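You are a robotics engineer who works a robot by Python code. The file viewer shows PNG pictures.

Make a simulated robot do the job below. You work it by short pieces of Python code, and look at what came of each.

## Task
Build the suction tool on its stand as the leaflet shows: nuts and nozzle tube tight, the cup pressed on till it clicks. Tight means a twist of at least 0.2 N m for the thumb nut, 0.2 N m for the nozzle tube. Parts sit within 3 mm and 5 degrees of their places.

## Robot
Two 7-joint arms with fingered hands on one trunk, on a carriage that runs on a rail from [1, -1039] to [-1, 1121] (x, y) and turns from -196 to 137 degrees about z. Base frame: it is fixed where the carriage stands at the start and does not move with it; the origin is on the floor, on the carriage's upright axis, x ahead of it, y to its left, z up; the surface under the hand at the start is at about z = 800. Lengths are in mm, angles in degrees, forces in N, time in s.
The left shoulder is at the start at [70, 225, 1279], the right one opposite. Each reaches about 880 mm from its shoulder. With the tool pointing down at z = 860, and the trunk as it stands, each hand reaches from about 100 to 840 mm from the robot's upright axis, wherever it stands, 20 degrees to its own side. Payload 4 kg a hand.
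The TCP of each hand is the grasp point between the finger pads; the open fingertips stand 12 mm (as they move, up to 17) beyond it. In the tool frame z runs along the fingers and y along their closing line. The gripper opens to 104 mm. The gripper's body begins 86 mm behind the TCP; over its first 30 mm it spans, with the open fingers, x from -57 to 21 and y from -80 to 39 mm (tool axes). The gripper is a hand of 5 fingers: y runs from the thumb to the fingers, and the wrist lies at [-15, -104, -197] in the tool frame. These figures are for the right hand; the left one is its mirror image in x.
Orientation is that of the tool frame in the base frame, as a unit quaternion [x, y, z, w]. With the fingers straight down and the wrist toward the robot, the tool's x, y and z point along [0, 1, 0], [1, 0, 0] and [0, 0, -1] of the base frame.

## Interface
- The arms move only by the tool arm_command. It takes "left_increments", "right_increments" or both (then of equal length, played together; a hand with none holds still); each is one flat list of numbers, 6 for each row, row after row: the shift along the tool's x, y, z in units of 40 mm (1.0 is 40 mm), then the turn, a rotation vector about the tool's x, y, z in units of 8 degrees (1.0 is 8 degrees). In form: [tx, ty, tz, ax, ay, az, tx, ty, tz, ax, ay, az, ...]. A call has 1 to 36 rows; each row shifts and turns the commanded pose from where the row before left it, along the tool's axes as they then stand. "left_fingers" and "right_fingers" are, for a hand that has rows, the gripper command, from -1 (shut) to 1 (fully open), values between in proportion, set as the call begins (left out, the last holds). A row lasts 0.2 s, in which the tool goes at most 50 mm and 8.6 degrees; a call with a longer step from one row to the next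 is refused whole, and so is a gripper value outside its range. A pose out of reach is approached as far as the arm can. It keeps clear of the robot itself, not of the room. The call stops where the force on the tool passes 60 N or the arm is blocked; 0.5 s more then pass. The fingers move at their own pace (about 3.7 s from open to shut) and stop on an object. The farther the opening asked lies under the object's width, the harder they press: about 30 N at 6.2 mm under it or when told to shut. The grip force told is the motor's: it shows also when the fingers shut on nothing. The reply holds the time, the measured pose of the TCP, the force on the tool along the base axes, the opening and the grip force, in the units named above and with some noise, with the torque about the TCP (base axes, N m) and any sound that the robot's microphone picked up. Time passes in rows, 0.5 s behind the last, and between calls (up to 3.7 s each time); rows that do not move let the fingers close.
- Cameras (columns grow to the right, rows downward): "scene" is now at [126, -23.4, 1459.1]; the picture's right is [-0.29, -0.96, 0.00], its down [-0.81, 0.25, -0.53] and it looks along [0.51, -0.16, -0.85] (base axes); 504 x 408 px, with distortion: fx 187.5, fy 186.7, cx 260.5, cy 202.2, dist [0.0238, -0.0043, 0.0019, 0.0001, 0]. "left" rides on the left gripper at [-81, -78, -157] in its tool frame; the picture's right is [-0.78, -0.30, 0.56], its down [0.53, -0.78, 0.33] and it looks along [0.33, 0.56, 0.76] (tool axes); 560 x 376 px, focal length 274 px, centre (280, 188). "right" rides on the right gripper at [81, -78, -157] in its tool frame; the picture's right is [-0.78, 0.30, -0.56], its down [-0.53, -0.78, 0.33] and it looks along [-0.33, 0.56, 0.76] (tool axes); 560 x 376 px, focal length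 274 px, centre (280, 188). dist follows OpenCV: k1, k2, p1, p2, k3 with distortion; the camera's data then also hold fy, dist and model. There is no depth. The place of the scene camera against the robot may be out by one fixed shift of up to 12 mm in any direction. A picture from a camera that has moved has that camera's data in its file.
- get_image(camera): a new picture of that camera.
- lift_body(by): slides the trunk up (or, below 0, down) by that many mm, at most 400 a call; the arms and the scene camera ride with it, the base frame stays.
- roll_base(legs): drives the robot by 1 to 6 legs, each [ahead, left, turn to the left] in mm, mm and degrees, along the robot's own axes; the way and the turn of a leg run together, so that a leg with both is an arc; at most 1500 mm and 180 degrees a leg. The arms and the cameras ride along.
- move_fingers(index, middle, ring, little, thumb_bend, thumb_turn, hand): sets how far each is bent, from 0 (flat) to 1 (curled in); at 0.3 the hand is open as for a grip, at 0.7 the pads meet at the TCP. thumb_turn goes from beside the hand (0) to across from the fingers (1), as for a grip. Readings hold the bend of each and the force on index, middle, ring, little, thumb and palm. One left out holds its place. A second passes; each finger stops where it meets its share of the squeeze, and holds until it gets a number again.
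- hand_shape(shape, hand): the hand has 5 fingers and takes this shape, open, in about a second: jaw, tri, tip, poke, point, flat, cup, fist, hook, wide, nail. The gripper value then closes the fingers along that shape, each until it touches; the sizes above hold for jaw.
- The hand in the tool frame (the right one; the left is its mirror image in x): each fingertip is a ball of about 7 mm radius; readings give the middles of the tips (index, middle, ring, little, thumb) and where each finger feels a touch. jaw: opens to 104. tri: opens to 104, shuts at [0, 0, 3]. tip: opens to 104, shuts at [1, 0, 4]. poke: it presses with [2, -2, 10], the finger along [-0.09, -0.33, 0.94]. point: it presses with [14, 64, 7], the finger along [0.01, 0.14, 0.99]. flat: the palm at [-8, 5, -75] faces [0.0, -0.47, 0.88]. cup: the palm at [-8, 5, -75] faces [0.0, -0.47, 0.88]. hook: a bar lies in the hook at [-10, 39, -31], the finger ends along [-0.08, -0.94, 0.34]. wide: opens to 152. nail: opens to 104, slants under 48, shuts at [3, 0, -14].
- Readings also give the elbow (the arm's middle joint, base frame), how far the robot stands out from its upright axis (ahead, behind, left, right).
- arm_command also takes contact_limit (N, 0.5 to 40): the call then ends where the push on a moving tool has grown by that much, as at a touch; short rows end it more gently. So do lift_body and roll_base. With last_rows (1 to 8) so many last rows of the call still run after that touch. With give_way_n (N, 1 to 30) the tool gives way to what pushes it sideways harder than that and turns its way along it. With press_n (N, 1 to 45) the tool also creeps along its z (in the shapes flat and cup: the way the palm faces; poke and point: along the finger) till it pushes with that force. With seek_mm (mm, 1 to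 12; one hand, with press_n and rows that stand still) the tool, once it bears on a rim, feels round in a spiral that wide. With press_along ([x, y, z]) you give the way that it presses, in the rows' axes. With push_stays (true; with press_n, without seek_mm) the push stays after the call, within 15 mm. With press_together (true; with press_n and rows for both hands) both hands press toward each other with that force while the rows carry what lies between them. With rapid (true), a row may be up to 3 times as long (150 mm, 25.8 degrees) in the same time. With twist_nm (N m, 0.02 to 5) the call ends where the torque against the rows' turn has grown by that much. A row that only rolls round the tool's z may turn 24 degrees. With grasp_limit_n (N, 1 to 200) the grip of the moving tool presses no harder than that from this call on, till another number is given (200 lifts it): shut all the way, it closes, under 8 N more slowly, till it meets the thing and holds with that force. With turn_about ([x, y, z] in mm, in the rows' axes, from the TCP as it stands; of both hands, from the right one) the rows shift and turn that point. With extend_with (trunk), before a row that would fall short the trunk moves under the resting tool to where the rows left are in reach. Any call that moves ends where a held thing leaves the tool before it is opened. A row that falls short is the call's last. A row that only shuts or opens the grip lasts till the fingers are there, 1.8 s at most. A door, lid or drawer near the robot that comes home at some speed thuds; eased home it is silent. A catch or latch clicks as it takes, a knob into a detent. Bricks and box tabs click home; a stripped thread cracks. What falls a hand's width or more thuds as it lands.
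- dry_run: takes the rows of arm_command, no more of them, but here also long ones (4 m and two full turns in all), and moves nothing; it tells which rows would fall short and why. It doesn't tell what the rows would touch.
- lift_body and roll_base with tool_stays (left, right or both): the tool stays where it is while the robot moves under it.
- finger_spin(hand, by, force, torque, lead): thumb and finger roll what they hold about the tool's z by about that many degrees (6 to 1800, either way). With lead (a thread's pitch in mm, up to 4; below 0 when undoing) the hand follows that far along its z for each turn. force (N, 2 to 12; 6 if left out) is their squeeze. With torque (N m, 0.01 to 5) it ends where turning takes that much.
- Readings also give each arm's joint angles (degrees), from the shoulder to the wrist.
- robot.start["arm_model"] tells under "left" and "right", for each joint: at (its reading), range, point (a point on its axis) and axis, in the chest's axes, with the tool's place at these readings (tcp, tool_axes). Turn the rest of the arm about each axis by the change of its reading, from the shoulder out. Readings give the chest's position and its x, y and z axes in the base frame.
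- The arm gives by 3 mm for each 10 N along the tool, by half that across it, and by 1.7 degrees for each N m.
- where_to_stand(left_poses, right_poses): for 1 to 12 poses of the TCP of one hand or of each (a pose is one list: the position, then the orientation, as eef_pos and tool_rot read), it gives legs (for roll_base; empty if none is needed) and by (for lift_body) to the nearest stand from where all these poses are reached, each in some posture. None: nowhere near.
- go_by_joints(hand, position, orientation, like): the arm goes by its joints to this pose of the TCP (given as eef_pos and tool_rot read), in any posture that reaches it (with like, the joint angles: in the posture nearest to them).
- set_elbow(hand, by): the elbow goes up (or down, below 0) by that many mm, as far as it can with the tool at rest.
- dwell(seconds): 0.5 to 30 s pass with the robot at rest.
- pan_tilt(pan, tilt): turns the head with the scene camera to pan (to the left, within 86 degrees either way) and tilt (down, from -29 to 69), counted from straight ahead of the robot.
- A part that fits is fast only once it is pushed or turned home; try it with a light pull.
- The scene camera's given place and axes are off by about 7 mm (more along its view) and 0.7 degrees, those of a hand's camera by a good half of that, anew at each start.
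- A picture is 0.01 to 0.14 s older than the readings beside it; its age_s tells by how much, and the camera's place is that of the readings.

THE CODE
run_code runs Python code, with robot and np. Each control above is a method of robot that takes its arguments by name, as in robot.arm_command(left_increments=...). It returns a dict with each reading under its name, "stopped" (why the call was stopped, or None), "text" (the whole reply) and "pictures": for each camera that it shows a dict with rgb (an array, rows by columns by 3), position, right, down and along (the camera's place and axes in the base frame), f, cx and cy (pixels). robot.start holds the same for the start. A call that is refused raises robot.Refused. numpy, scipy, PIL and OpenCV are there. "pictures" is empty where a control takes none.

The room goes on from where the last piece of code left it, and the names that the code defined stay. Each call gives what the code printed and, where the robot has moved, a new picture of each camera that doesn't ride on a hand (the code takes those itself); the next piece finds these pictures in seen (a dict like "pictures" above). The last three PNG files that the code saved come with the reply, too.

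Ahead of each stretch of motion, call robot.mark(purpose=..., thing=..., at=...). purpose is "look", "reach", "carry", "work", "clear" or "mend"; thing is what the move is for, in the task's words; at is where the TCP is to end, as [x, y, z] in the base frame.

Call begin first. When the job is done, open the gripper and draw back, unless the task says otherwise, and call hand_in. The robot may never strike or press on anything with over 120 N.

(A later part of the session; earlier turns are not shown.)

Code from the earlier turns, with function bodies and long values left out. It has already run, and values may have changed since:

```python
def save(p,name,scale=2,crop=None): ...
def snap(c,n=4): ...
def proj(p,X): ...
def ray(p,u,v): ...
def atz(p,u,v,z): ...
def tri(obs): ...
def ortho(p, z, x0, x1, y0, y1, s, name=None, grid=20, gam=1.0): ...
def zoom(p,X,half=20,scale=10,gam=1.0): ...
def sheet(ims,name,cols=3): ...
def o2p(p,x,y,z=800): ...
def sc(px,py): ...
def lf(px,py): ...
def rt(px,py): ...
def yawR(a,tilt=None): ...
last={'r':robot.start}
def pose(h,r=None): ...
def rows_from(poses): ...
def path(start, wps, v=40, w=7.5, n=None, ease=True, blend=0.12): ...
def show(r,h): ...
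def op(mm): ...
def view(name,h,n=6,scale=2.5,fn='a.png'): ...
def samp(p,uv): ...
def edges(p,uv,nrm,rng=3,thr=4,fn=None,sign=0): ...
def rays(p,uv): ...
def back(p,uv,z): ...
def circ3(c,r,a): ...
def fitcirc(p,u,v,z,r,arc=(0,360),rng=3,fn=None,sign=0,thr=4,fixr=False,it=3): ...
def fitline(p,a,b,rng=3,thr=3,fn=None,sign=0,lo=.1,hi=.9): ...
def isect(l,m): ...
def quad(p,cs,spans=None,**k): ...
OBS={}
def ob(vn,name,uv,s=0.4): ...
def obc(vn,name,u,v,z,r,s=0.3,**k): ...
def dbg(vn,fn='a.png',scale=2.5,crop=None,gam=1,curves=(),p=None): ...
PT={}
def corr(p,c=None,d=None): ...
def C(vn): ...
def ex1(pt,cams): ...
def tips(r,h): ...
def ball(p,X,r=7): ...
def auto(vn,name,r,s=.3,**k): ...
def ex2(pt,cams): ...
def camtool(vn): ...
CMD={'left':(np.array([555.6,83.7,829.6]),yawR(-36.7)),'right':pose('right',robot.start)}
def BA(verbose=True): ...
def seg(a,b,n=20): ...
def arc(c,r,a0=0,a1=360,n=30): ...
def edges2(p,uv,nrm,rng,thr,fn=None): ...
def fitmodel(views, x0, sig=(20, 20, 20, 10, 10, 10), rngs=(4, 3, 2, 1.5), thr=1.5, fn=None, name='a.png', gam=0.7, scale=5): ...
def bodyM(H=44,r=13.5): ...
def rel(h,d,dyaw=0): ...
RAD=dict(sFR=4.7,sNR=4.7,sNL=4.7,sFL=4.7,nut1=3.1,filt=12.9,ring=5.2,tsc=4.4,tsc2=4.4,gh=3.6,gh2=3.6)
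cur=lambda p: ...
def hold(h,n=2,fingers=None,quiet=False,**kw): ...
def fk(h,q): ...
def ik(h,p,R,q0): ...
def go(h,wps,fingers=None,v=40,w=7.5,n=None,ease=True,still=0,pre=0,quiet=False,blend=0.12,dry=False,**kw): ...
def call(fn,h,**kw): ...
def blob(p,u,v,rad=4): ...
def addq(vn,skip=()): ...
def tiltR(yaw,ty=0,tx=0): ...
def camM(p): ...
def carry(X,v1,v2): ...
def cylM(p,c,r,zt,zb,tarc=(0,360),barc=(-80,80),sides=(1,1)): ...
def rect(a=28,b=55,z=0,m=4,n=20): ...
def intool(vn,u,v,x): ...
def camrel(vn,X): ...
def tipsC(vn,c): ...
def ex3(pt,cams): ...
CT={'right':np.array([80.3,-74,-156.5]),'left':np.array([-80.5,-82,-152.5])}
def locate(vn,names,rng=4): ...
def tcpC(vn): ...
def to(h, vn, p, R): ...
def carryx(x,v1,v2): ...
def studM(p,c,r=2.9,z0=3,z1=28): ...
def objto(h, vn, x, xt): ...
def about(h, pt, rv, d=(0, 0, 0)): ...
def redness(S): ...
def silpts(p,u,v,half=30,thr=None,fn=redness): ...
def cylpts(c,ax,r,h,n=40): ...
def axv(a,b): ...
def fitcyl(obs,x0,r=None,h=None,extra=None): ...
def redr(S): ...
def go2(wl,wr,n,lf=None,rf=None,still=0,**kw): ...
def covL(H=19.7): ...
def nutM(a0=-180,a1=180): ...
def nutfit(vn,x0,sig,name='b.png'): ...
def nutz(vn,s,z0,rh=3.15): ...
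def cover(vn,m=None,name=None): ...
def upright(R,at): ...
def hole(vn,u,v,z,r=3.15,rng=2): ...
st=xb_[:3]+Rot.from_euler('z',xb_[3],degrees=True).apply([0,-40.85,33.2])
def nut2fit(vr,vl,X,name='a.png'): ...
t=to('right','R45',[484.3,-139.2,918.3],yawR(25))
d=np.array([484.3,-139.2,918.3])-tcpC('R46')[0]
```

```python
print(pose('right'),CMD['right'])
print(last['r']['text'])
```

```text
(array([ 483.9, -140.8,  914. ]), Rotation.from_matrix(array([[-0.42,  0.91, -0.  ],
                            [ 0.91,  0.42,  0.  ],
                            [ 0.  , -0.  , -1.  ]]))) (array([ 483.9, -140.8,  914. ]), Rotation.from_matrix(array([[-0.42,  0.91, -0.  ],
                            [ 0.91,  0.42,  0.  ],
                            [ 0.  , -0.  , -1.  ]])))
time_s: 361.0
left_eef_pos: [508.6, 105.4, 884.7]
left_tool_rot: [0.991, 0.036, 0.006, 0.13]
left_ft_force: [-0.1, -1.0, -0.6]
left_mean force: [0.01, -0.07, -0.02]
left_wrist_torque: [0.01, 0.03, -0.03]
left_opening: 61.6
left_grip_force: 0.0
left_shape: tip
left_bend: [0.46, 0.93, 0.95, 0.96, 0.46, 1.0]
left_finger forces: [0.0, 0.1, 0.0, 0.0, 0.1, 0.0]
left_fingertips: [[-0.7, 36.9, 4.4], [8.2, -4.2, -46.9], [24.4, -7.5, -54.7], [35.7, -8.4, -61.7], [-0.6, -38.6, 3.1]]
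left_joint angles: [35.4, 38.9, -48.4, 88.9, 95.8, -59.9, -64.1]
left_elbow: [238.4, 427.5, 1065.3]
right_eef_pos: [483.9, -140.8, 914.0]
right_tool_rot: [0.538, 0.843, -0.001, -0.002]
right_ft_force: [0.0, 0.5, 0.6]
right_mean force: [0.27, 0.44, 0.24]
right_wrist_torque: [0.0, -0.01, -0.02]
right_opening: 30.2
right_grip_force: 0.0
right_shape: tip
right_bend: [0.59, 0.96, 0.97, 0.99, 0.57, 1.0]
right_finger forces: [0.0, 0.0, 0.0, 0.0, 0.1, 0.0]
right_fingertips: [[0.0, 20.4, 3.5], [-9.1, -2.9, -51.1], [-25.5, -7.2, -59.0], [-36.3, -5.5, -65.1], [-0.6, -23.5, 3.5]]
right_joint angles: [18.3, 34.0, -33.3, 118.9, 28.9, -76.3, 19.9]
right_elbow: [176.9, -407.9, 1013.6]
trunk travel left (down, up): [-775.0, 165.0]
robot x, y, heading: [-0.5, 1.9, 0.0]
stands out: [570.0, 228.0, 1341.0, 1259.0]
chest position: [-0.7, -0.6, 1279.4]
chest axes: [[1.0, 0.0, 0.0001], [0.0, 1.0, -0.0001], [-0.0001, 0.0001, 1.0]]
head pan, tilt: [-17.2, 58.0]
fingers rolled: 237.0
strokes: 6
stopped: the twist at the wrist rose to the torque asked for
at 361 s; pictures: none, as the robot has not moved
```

```python
view('R49','right',fn='a.png'); view('L30','left',fn='b.png')
locate('R49',['sNL','sFL','sNR','sFR','tsc','tsc2','ring','n1t'])
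print(tcpC('R49')[0],tipsC('R49',CT['right'])[[0,4]],st)
```

```text
R49 corr [ 0.75 -0.19 -0.25  0.1   0.01 -0.05] {'sNL': 0.14, 'sNR': 0.07, 'tsc': 0.13, 'ring': 0.03, 'n1t': 0.18}
[ 485.4  -138.98  914.37] [[ 503.88 -130.39  910.8 ]
 [ 464.32 -149.42  910.96]] [ 484.3 -139.2  910.5]
at 361 s; pictures: a.png, b.png
```

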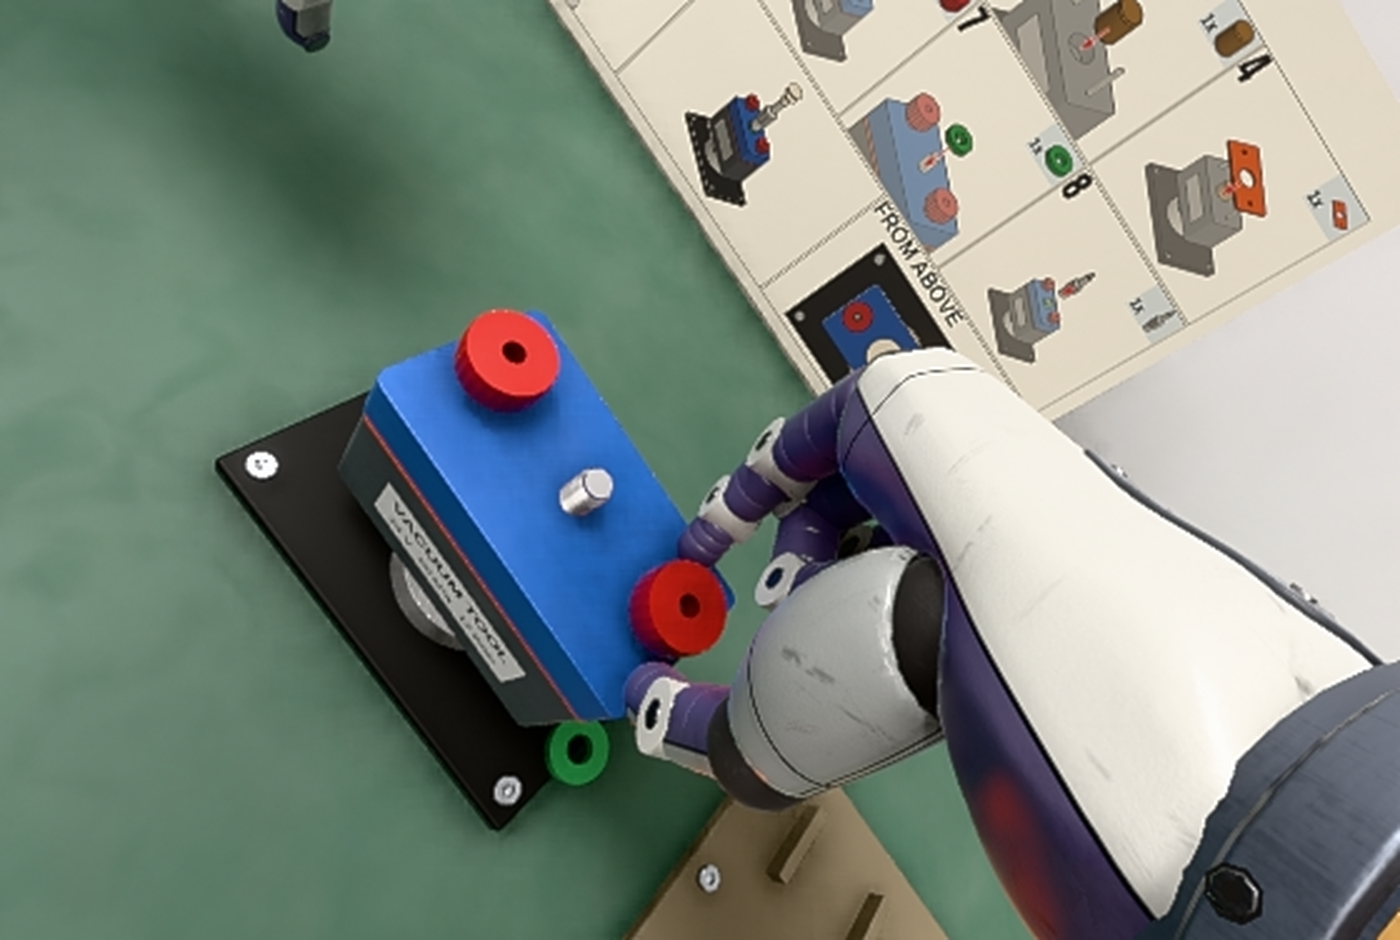

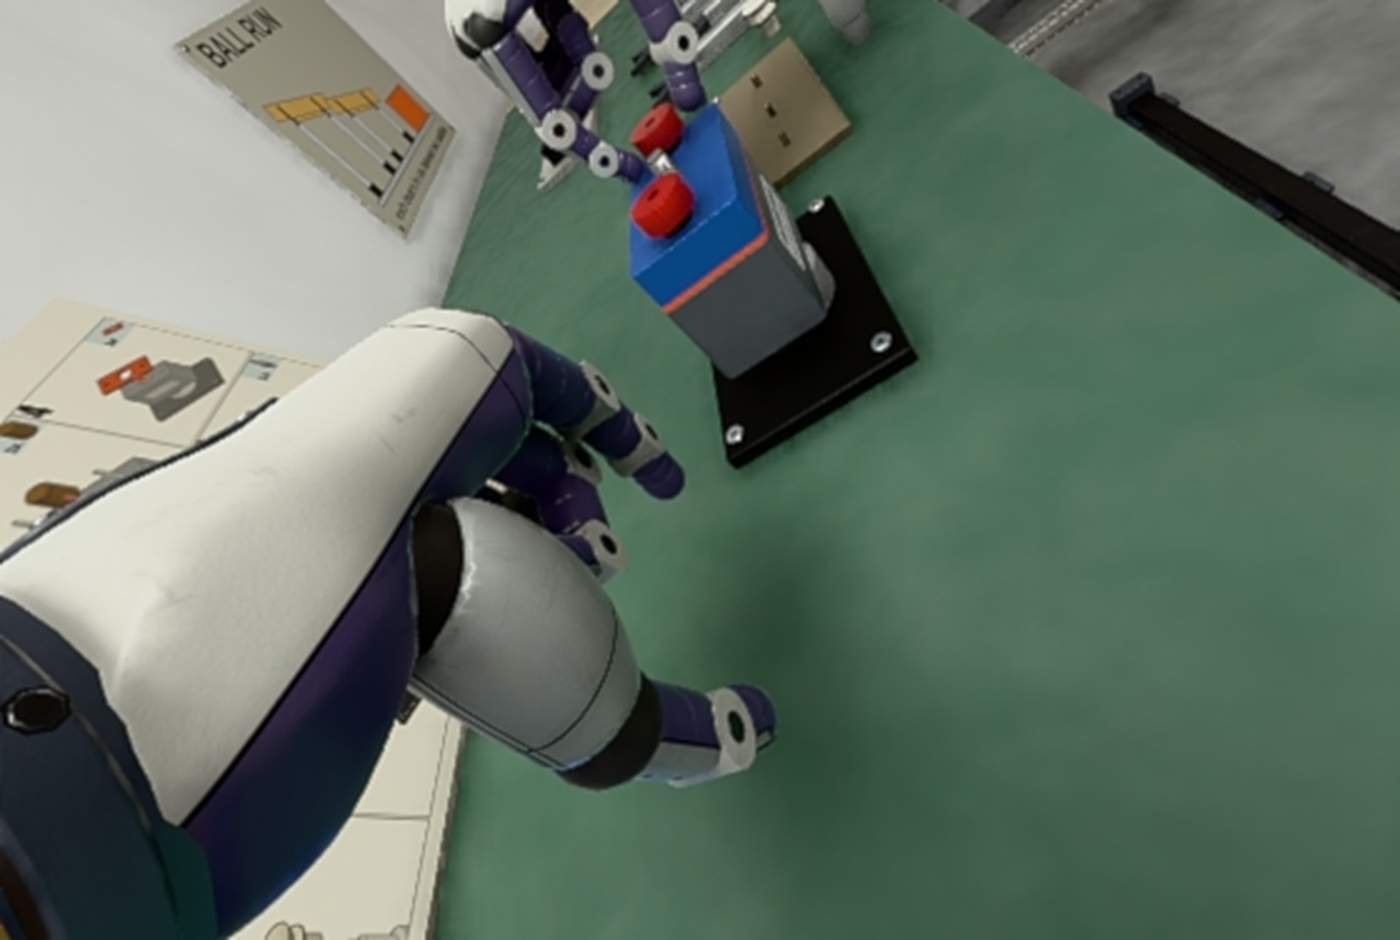

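```python
robot.mark(purpose='work',thing='thumb nut',at=[484,-141,915])
go('right',[rel('right',[0,0.3,0.7])],fingers=-1,n=2,grasp_limit_n=28)
```

```text
t 363.1 stopped: None
right pos [ 484.  -140.3  914.3] ypr [25.16  0.38  0.17] F [0.3, 0.2, -1.5] M [0.02, -0.06, 0.03] open 16.7 grip 28.0 ff [25.6, 0.1, 0.0, 0.0, 25.8, 0.0]
  tips [[0.1, 16.0, 4.0], [-8.0, -3.0, -58.0], [-25.3, -4.4, -64.6], [-36.8, -5.6, -70.0], [-0.6, -17.2, 3.1]] q [18.3, 34.0, -33.3, 119.0, 28.9, -76.4, 19.9]
   right_touch : [[0.2, 11.9, 4.1], None, None, None, [-0.1, -13.0, 3.8]]
   right joints allow a turn about the tool's z of : [80.0, -210.0]
  err [ 0.1  0.2 -0.4] [-0.03  0.16  0.25]
at 363 s; pictures: scene
```

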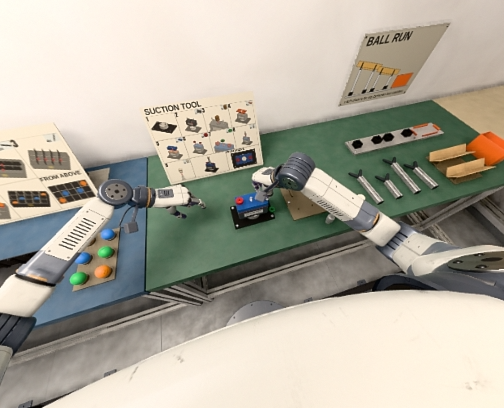

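```python
r=robot.arm_command(right_increments=[0,0,0,0,0,2/8]*30,twist_nm=0.28); last['r']=r; CMD['right']=pose('right'); show(r,'right')
view('R50','right',fn='a.png')
```

```text
t 370.1 stopped: stopped in row 20 (right hand): the torque grew by the amount asked; the commanded pose is now the measured one
right pos [ 486.1 -142.   914.3] ypr [-12.34  -0.02  -0.16] F [-0.3, -1.3, 0.1] M [0.02, 0.02, 0.28] open 15.6 grip 28.0 ff [27.3, 0.0, 0.0, 0.0, 27.9, 0.0]
  tips [[0.9, 14.8, 4.1], [-8.0, -3.0, -58.0], [-25.3, -3.9, -65.8], [-37.0, -5.3, -70.3], [0.5, -18.1, 2.4]] q [15.7, 20.8, -34.5, 120.0, -1.6, -96.1, 49.0]
   right_touch : [[-0.1, 12.0, 4.3], None, None, None, [1.1, -14.1, 3.6]]
   right joints allow a turn about the tool's z of : [50.0, -250.0]
   stopped in row 20 (right hand) : the torque grew by the amount asked; the commanded pose is now the measured one
at 370 s; pictures: scene, a.png
```

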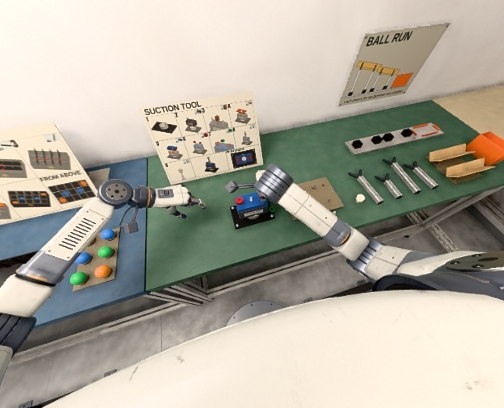

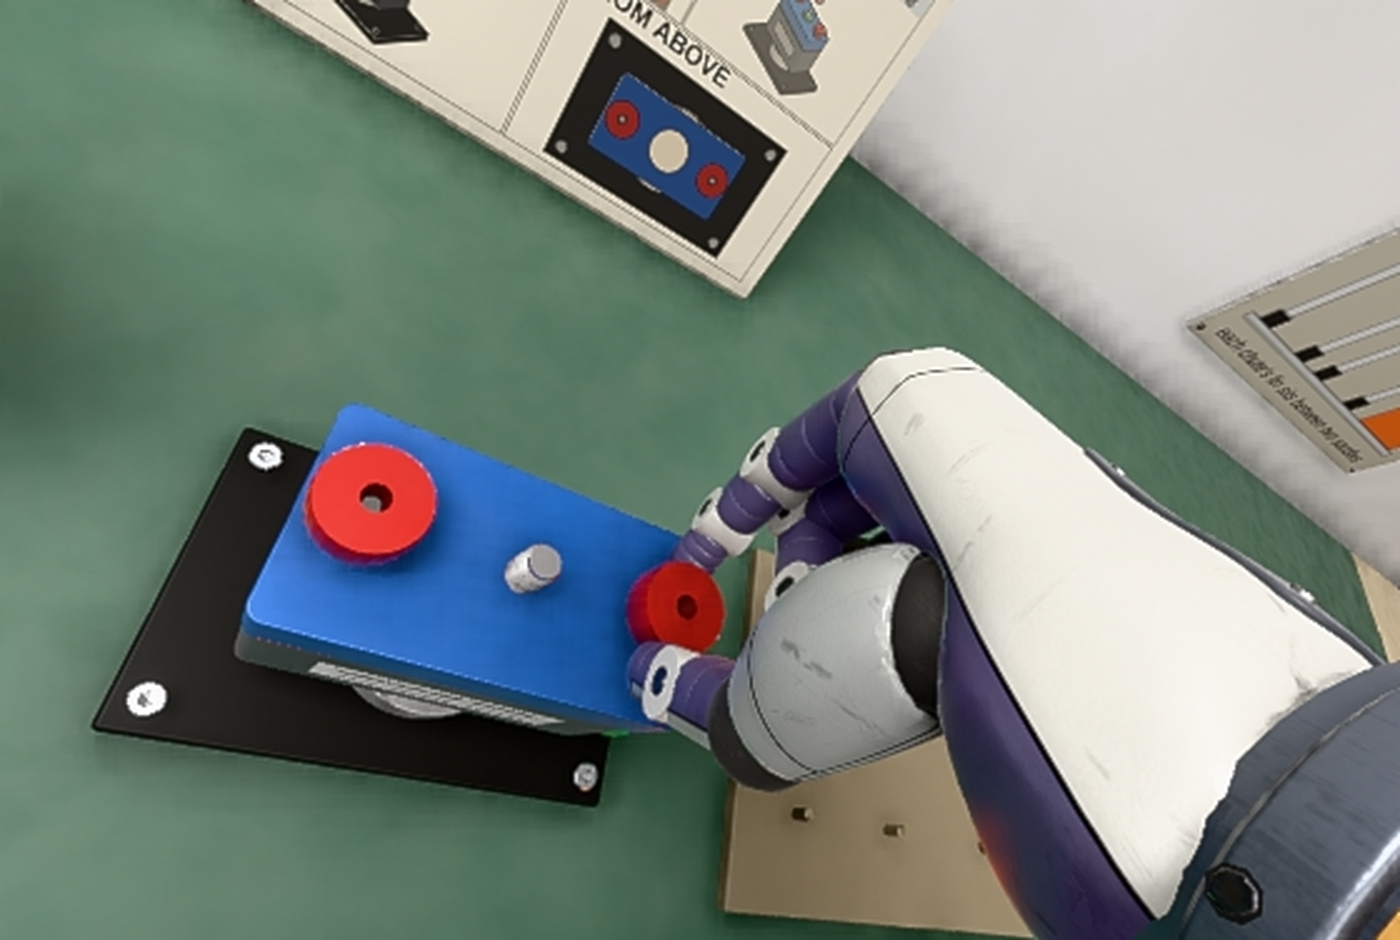

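```python
robot.mark(purpose='reach',thing='green ring',at=[473,-190,905])
p0,Rr=CMD['right']
wp=[(p0+Rr.apply([-22,0,0])+[0,0,4],tiltR(-8,3)),(np.array([473,-192,905.]),tiltR(-1.3,10))]
go('right',wp,dry=True)
go('right',wp,fingers=op(44),v=14,w=4,pre=4)
call('hand_shape','right',shape='nail')
view('R51','right',fn='a.png')
locate('R51',['sNL','sFL','sNR','sFR','tsc','tsc2','ring','n1t'])
print(tcpC('R51')[0])
```

```text
5 every row is in reach
right fingertips at the last pose, as now bent (base frame): [[487.0, -189.0, 900.0], [468.0, -208.0, 960.0], [467.0, -226.0, 965.0], [465.0, -239.0, 967.0], [454.0, -189.0, 901.0]]
t 374.2 stopped: None
right pos [ 472.6 -191.7  904. ] ypr [-1.63 -0.02 10.23] F [-0.7, -0.6, 0.2] M [0.0, -0.02, -0.03] open 45.2 grip 0.1 ff [0.1, 0.1, 0.0, 0.0, 0.1, 0.0]
  tips [[0.0, 28.7, 3.8], [-8.2, -3.4, -48.1], [-25.3, -7.7, -55.0], [-35.6, -8.0, -61.8], [0.2, -29.5, 3.5]] q [5.1, 33.8, -20.9, 123.4, 20.6, -76.1, 40.4]
   right joints allow a turn about the tool's z of : [60.0, -230.0]
  err [-0.4  0.3 -1. ] [ 0.23 -0.02 -0.33]
t 375.1 stopped: None
right pos [ 472.6 -191.6  904. ] ypr [-1.63 -0.02 10.23] F [0.8, -0.3, 0.0] M [-0.03, 0.02, 0.01] open 96.6 grip 0.0 ff [0.1, 0.0, 0.1, 0.0, 0.0, 0.1]
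  tips [[1.2, 58.1, 1.9], [-8.2, -3.4, -48.1], [-25.3, -7.7, -55.0], [-35.6, -8.0, -61.8], [0.6, -58.9, 1.9]] q [5.1, 33.8, -20.9, 123.4, 20.6, -76.1, 40.4]
R51 corr [-0.48  0.44 -0.12 -0.03  0.01 -0.05] {'sNL': 0.16, 'sNR': 0.03, 'sFR': 0.09, 'ring': 0.1, 'n1t': 0.11}
[ 471.45 -189.02  905.54]
at 375 s; pictures: scene, a.png
```

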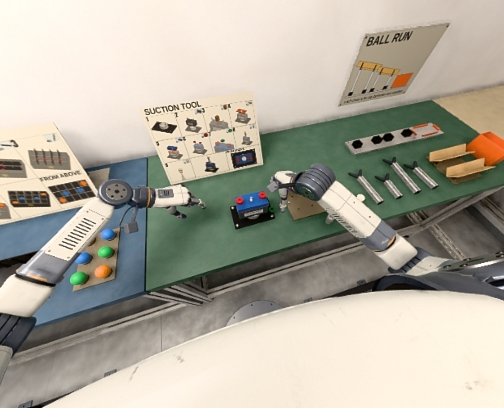

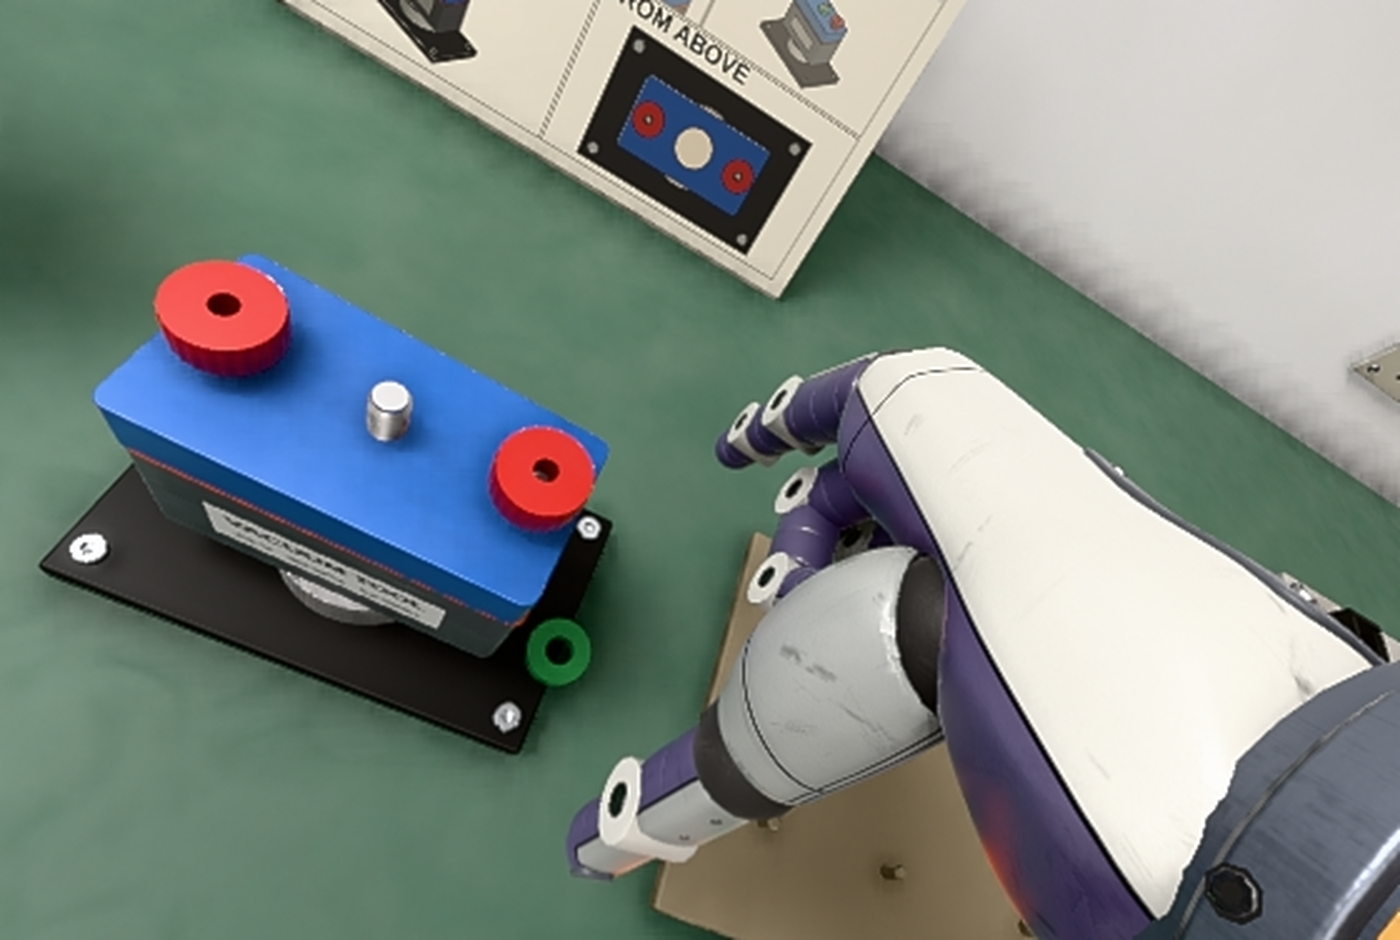

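```python
robot.mark(purpose='reach',thing='green ring',at=[473,-177,815])
go('right',[to('right','R51',[473,-181,832],tiltR(-1.3,10))],fingers=op(38),n=10)
view('R52','right',fn='a.png')
locate('R52',['sNL','sFL','sNR','sFR','tsc','tsc2','ring','n1t'])
print(tcpC('R52')[0],tipsC('R52',CT['right'])[[0,4]])
dbg('R52','b.png',7,(200,170,340,320),.6)
```

```text
t 377.5 stopped: None
right pos [ 475.3 -181.4  830.7] ypr [-1.63 -0.02 10.23] F [0.3, -0.7, 0.7] M [-0.02, 0.01, 0.02] open 37.4 grip 0.1 ff [0.0, 0.1, 0.1, 0.0, 0.0, 0.1]
  tips [[2.1, 26.2, -14.2], [-7.7, -4.6, -47.2], [-24.5, -7.3, -55.9], [-36.3, -8.1, -62.2], [0.7, -27.5, -14.8]] q [1.2, 30.4, -24.2, 113.6, 14.6, -64.3, 39.3]
   right joints allow a turn about the tool's z of : [90.0, -220.0]
  err [ 0.75  2.58 -0.76] [ 0.45 -0.05 -0.66]
R52 corr [-0.92  0.2   1.18 -0.1  -0.01 -0.05] {'sNL': 0.33, 'sNR': 0.09, 'ring': 0.3, 'n1t': 0.2}
[ 473.9  -180.37  831.23] [[ 500.07 -181.57  845.59]
 [ 446.35 -181.53  845.91]]
at 378 s; pictures: scene, a.png, b.png
```

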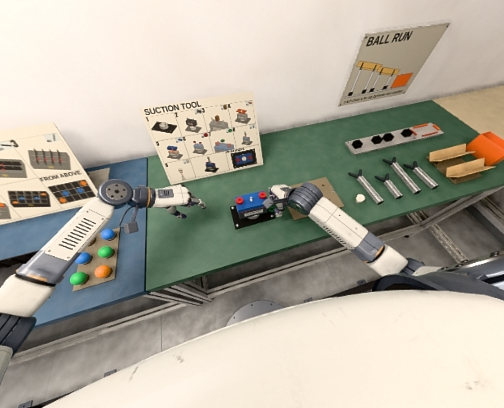

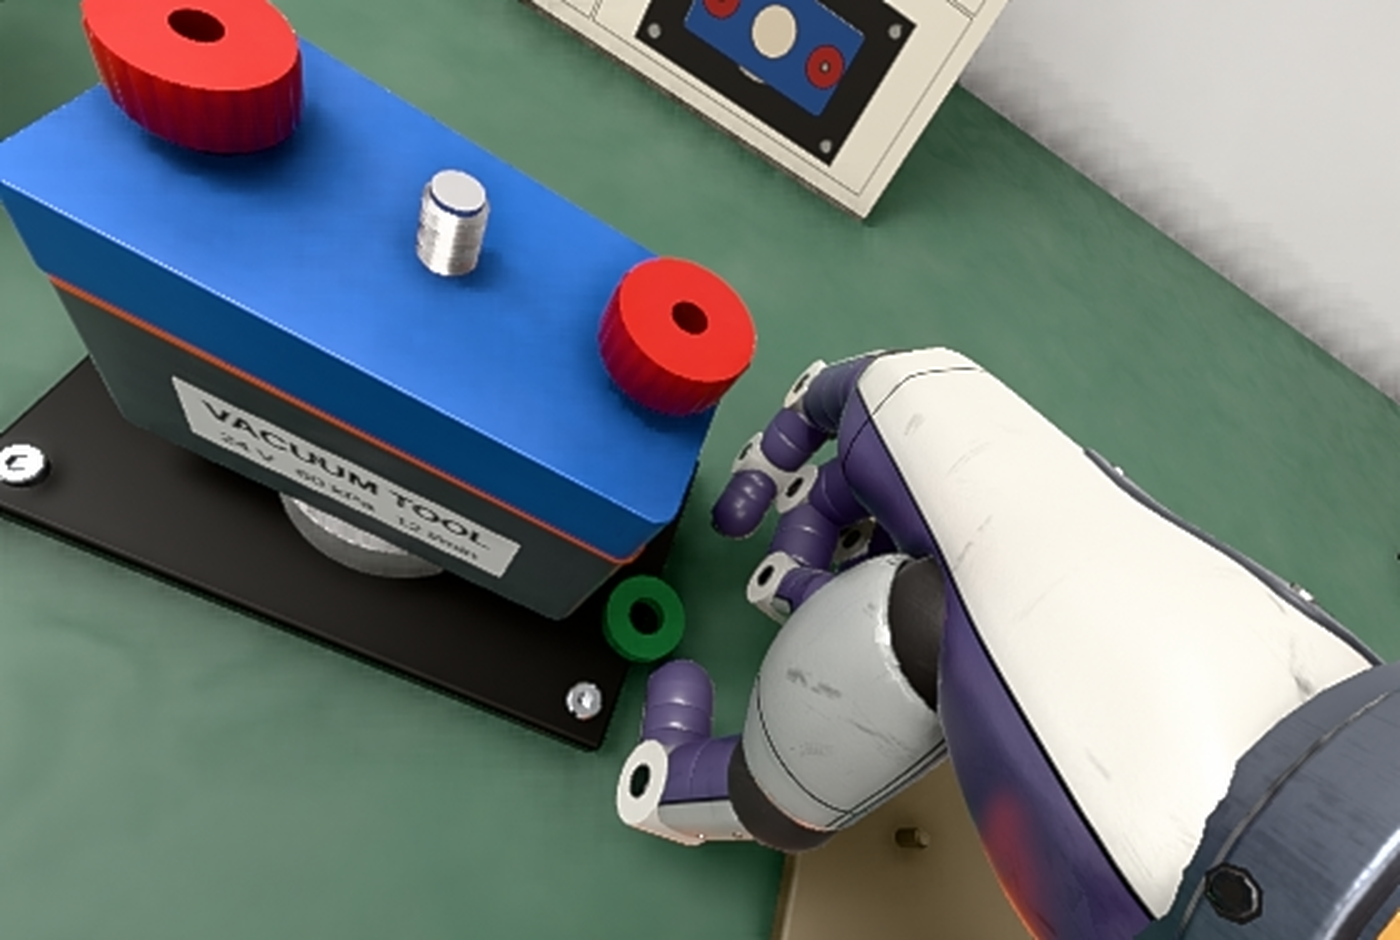

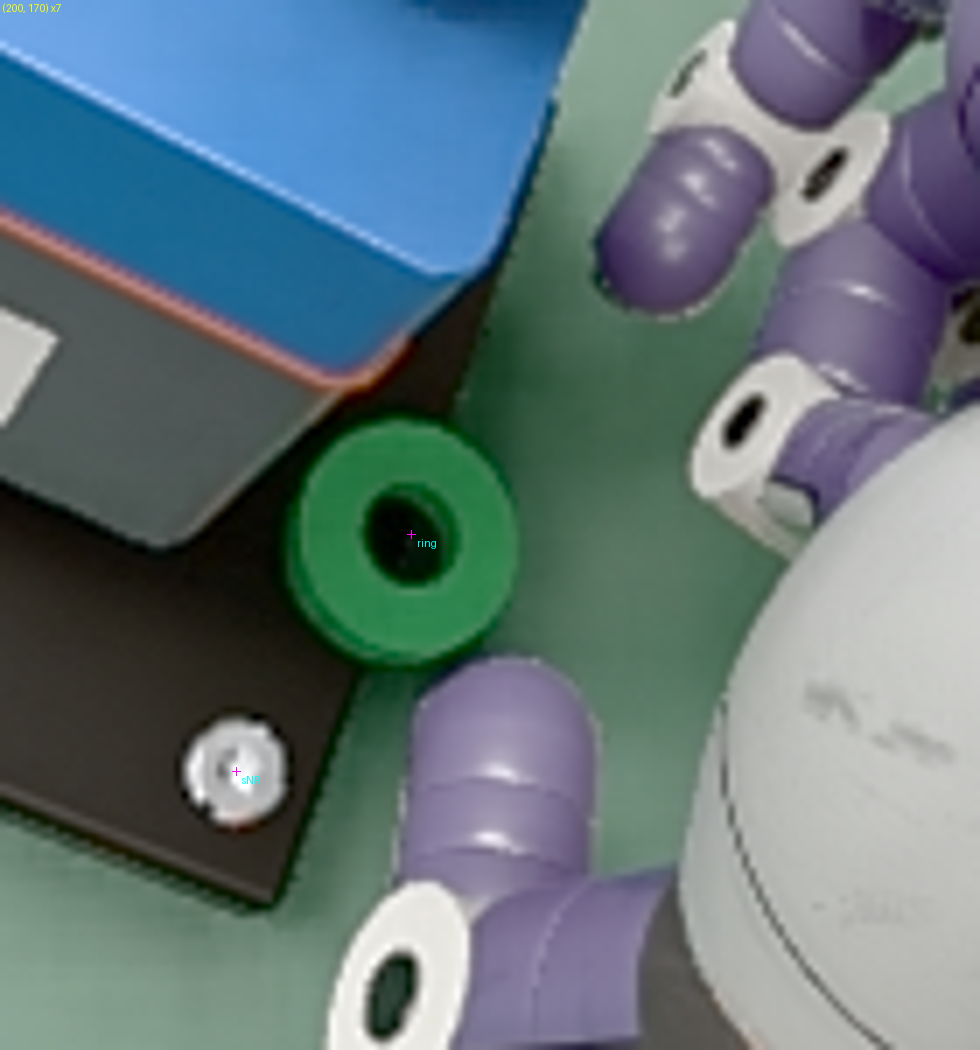

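```python
p=C('R52')
print(fitcirc(p,*proj(p,PT['ring'])[0],815,5.2)); print(fitcirc(p,*proj(p,PT['ring'])[0],815,13,arc=(-150,-20),rng=2))
a=ortho(p,810,430,520,-205,-150,9,grid=10,gam=.5); b=ortho(p,815,430,520,-205,-150,9,grid=10,gam=.5)
c=ortho(C('R51'),810,430,520,-205,-150,9,grid=10,gam=.5)
sheet([a,b,c],'a.png')
# centre stud
for vn in ['R49','R50','R51','R52']:
    if vn=='R50': locate(vn,['sNL','sFL','sNR','sFR','tsc','tsc2','n1t'])
sheet([zoom(C(vn),[484.6,-97.5,910],28,8,.8) for vn in ['R49','R50','R51','R52']],'b.png',2)
```

```text
(array([258.79, 246.35]), np.float64(5.400227391935608), array([ 473.24, -176.07,  815.  ]), np.float64(0.04436736187839063))
(array([258.2 , 246.41]), np.float64(12.399620006718497), array([ 473.01, -175.66,  815.  ]), np.float64(0.08731894753357494))
R50 corr [-0.72 -0.22  0.28  0.16 -0.01  0.05] {'sNL': 0.22, 'sFL': 0.09, 'sNR': 0.17, 'sFR': 2.65, 'n1t': 0.33}
at 378 s; pictures: a.png, b.png
```

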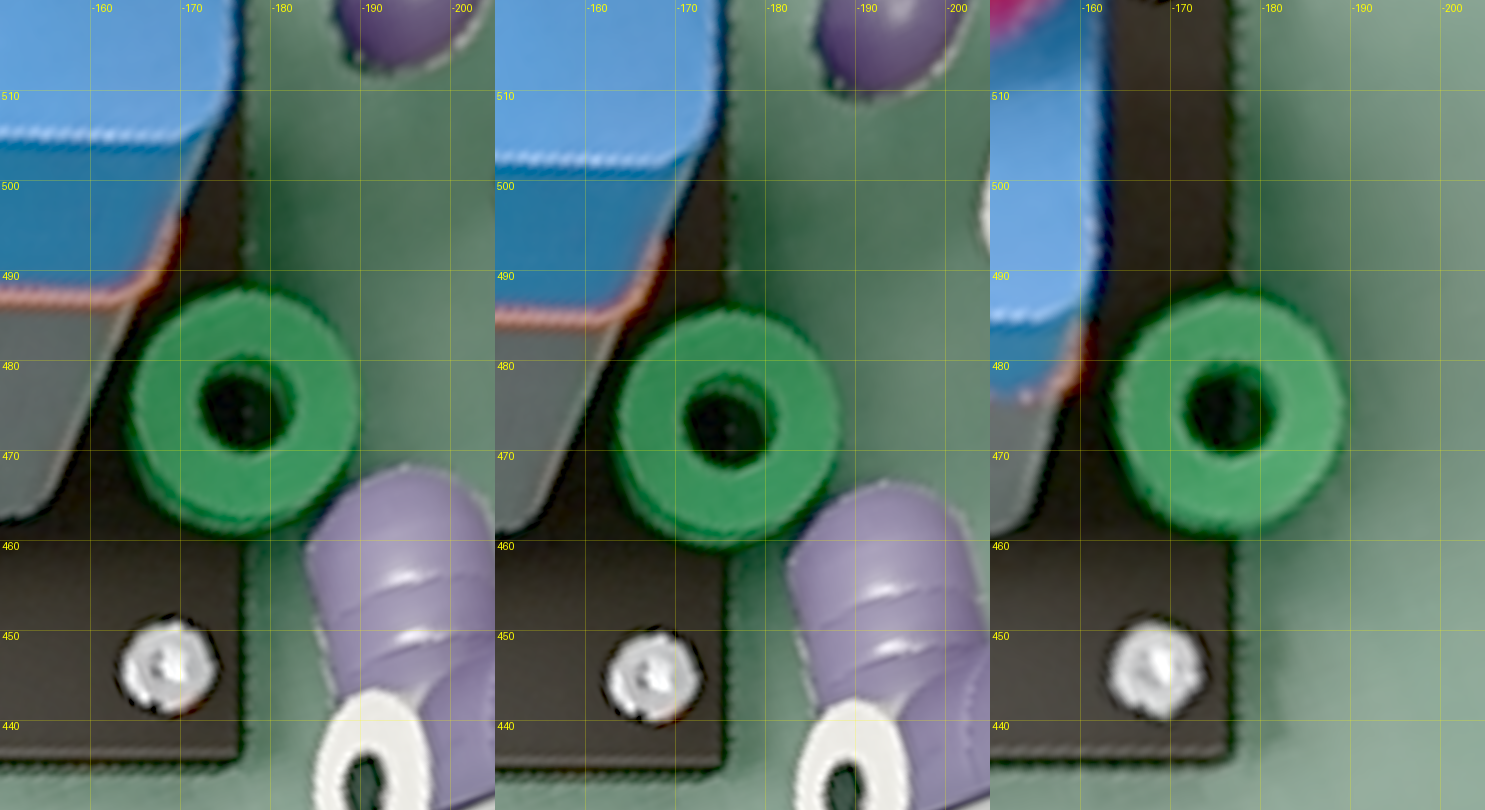

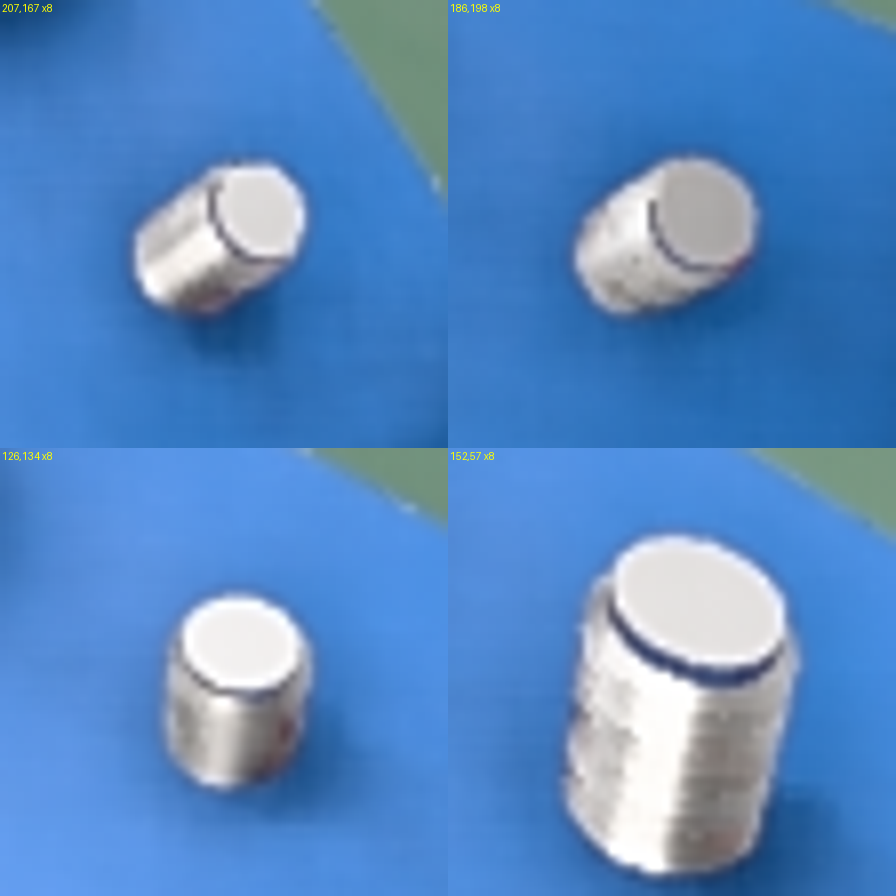

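```python
m=tipsC('R52',CT['right'])[[0,4]].mean(0)
d=np.array([473.1,-177,824])-m
go('right',[rel('right',d,-0.7)],n=4)
view('R53','right',fn='a.png')
locate('R53',['sNL','sFL','sNR','tsc','tsc2','ring','n1t'])
print(tcpC('R53')[0],tipsC('R53',CT['right'])[[0,4]])
p=C('R53'); T=tipsC('R53',CT['right'])[[0,4]]
dbg('R53','b.png',7,(200,170,340,320),.6,[proj(p,T),proj(p,np.linspace(T[0],T[1],30)+[0,1.2,-7])])
```

```text
t 378.7 stopped: None
right pos [ 473.  -176.7  810.6] ypr [-2.17  0.26  9.65] F [0.2, -0.8, -0.1] M [0.01, -0.01, 0.01] open 37.4 grip 0.0 ff [0.1, 0.0, 0.0, 0.1, 0.0, 0.0]
  tips [[2.1, 26.2, -14.2], [-7.7, -4.6, -47.2], [-24.5, -7.3, -55.9], [-36.3, -8.1, -62.2], [0.7, -27.5, -14.8]] q [0.5, 28.8, -25.2, 110.8, 11.9, -62.1, 39.7]
   right joints allow a turn about the tool's z of : [90.0, -220.0]
  err [-1.45  2.73  0.89] [-0.11  0.25 -0.5 ]
R53 corr [ 1.02 -1.21 -1.49  0.04 -0.    0.07] {'sNR': 0.23, 'tsc': 3.2, 'ring': 0.25}
[ 473.63 -177.37  808.42] [[ 499.87 -178.67  822.64]
 [ 446.15 -178.12  823.25]]
at 379 s; pictures: scene, a.png, b.png
```

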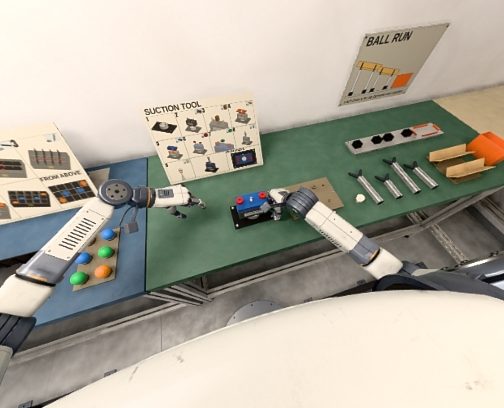

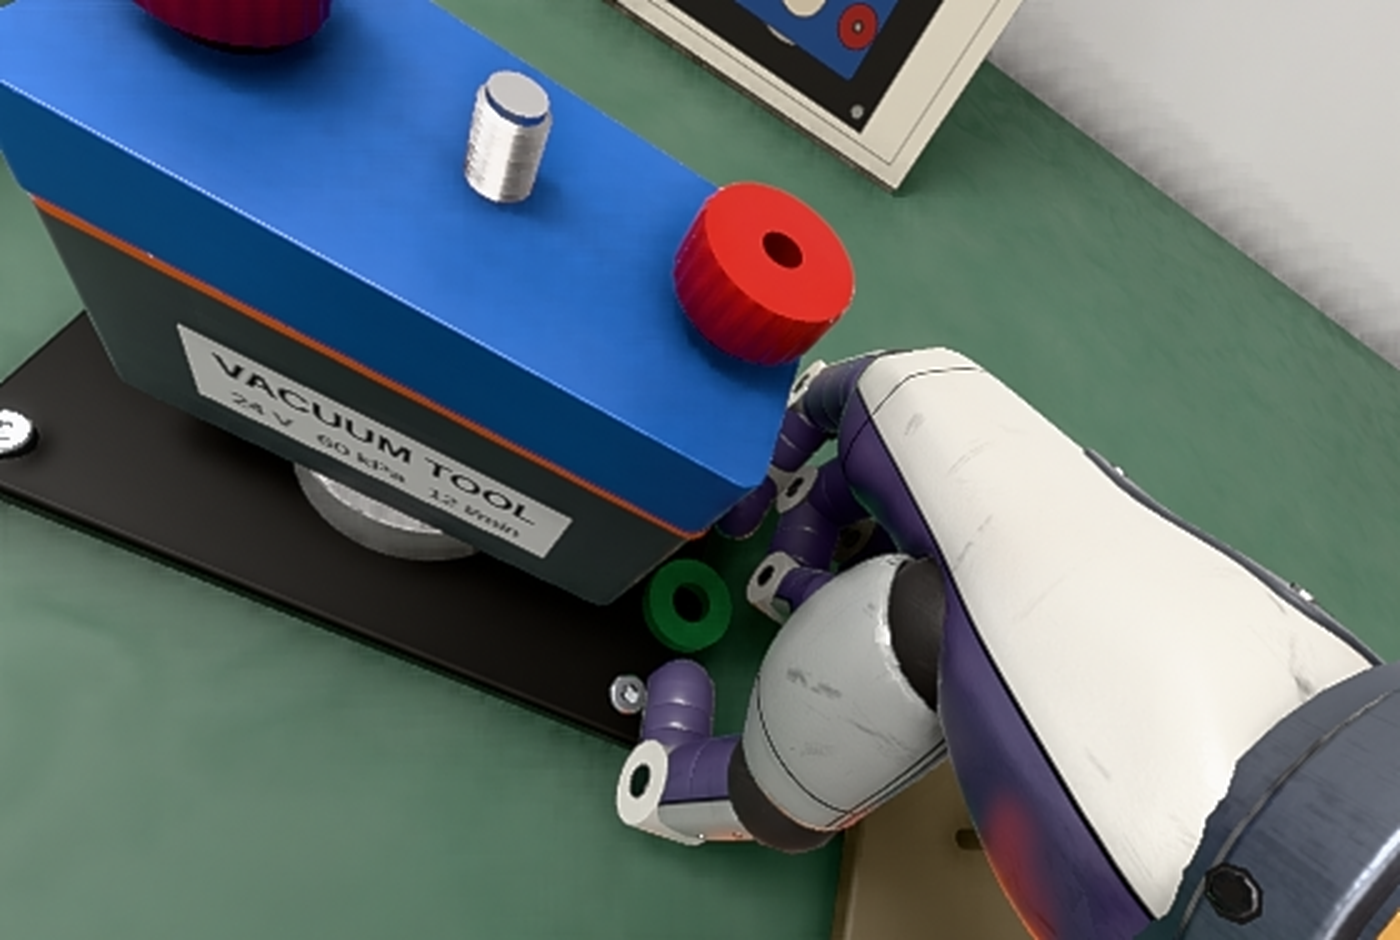

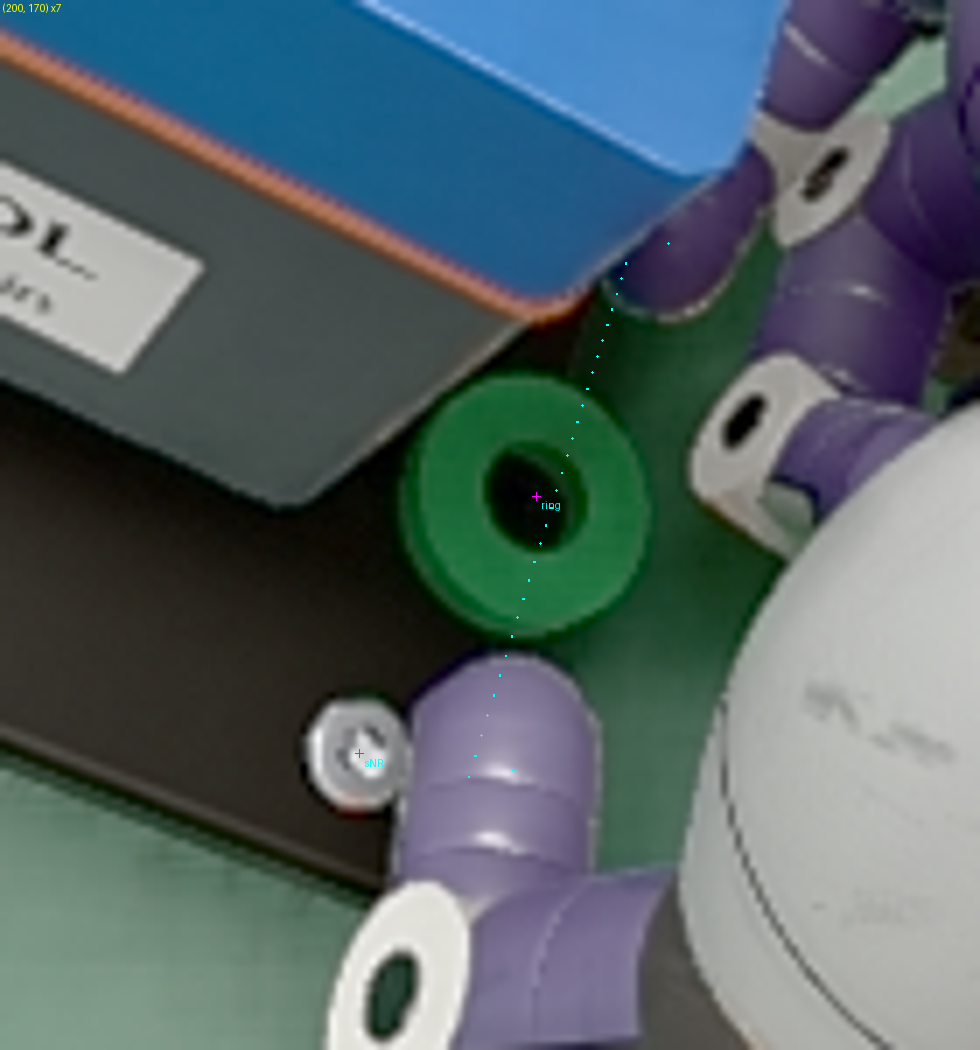

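```python
OBS.pop(('R50','sFR'),None); locate('R50',['sNL','sFL','sNR','n1t'])
def triC(vns,X,r,rng=3):
    X=np.array(X,float)
    for it in range(3):
        o=[];rs=[]
        for vn in vns:
            p=C(vn); uv,rr,c,e=fitcirc(p,*proj(p,X)[0],X[2],r,rng=rng if it==0 else 2); o.append((p,*uv)); rs.append((round(rr,2),round(e,2)))
        X,e=tri(o)
    print(X,e,rs); return X
PT['n2t']=triC(['R50','R51','R52'],[484.3,-139.2,916.6],3.15); RAD['n2t']=3.15
o=[(C('R49'),207+258/8,167+211/8),(C('R50'),186+(704-448)/8,198+212/8),(C('R51'),126+240/8,134+(643-448)/8),(C('R52'),152+(700-448)/8,57+(600-448)/8)]
X,e=tri(o); print(X,e)
PT['cst']=triC(['R49','R50','R51','R52'],X,4.2,2); RAD['cst']=4.2
OBS.pop(('R53','tsc'),None)
locate('R53',['sNR','ring','n2t','cst'])
print(tcpC('R53')[0],tipsC('R53',CT['right'])[[0,4]],PT['sNR'])
```

```text
R50 corr [-0.82 -0.14  0.48  0.14 -0.02  0.02] {'sNL': 0.22, 'sFL': 0.17, 'sNR': 0.11, 'n1t': 0.31}
[ 484.36 -139.18  916.62] [array([ 0.1, -0.1]), array([-0.1, -0.1]), array([-0. ,  0.2])] [(np.float64(3.25), np.float64(0.04)), (np.float64(3.2), np.float64(0.08)), (np.float64(3.25), np.float64(0.03))]
[484.5  -97.93 915.38] [array([ 0.3, -0.2]), array([-0. ,  0.2]), array([ 0. , -0.1]), array([-0.3,  0.4])]
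[484.56 -97.98 915.34] [array([-0.1, -0.1]), array([ 0.4, -0.2]), array([-0.2, -0.1]), array([-0.1,  0.4])] [(np.float64(4.06), np.float64(0.11)), (np.float64(4.41), np.float64(0.12)), (np.float64(4.07), np.float64(0.08)), (np.float64(4.08), np.float64(0.05))]
R53 corr [ 0.17 -0.15  0.42 -0.12 -0.04  0.07] {'sNR': 0.21, 'ring': 0.1, 'n2t': 0.11, 'cst': 0.19}
[ 472.78 -176.31  810.32] [[ 499.02 -177.61  824.55]
 [ 445.3  -177.06  825.15]] [ 445.11 -167.97  813.15]
at 379 s; pictures: none, as the robot has not moved
```

```python
go('right',[rel('right',[0.9,0.4,-2.5])],fingers=op(33),n=2,quiet=True)
dn=list(CMD['right'][1].inv().apply([0,0,-1.]))
hold('right',6,press_n=3,press_along=dn)
view('R54','right',fn=None)
locate('R54',['sNR','ring','n2t','cst'])
p=C('R54'); T=tipsC('R54',CT['right'])[[0,4]]; print(tcpC('R54')[0],T)
dbg('R54','b.png',7,(200,170,340,320),.6,[proj(p,T)])
```

```text
t 381.0 stopped: None
right pos [ 474.6 -177.4  804.7] ypr [-2.02  0.17  9.73] F [-0.9, -0.2, 3.3] M [0.03, 0.12, 0.0] open 33.5 grip 0.0 ff [0.0, 0.0, 0.0, 0.1, 3.9, 0.0]
  tips [[2.0, 24.1, -14.0], [-7.7, -4.6, -47.2], [-24.5, -7.3, -55.9], [-36.2, -7.8, -61.8], [1.7, -23.7, -15.3]] q [0.6, 28.6, -25.3, 109.8, 12.0, -61.3, 39.4]
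   left_mean force : [0.19, -0.22, -0.16]
   right_mean force : [-0.21, -0.31, 2.45]
   right_touch : [None, None, None, None, [6.7, -27.1, -7.8]]
   right joints allow a turn about the tool's z of : [90.0, -220.0]
R54 corr [-0.77  0.02 -0.02 -0.14 -0.04  0.08] {'sNR': 0.18, 'ring': 0.13, 'n2t': 0.03, 'cst': 0.19}
[ 474.37 -176.3   805.52] [[ 498.48 -177.55  819.58]
 [ 450.7  -176.38  820.96]]
at 381 s; pictures: scene, b.png
```

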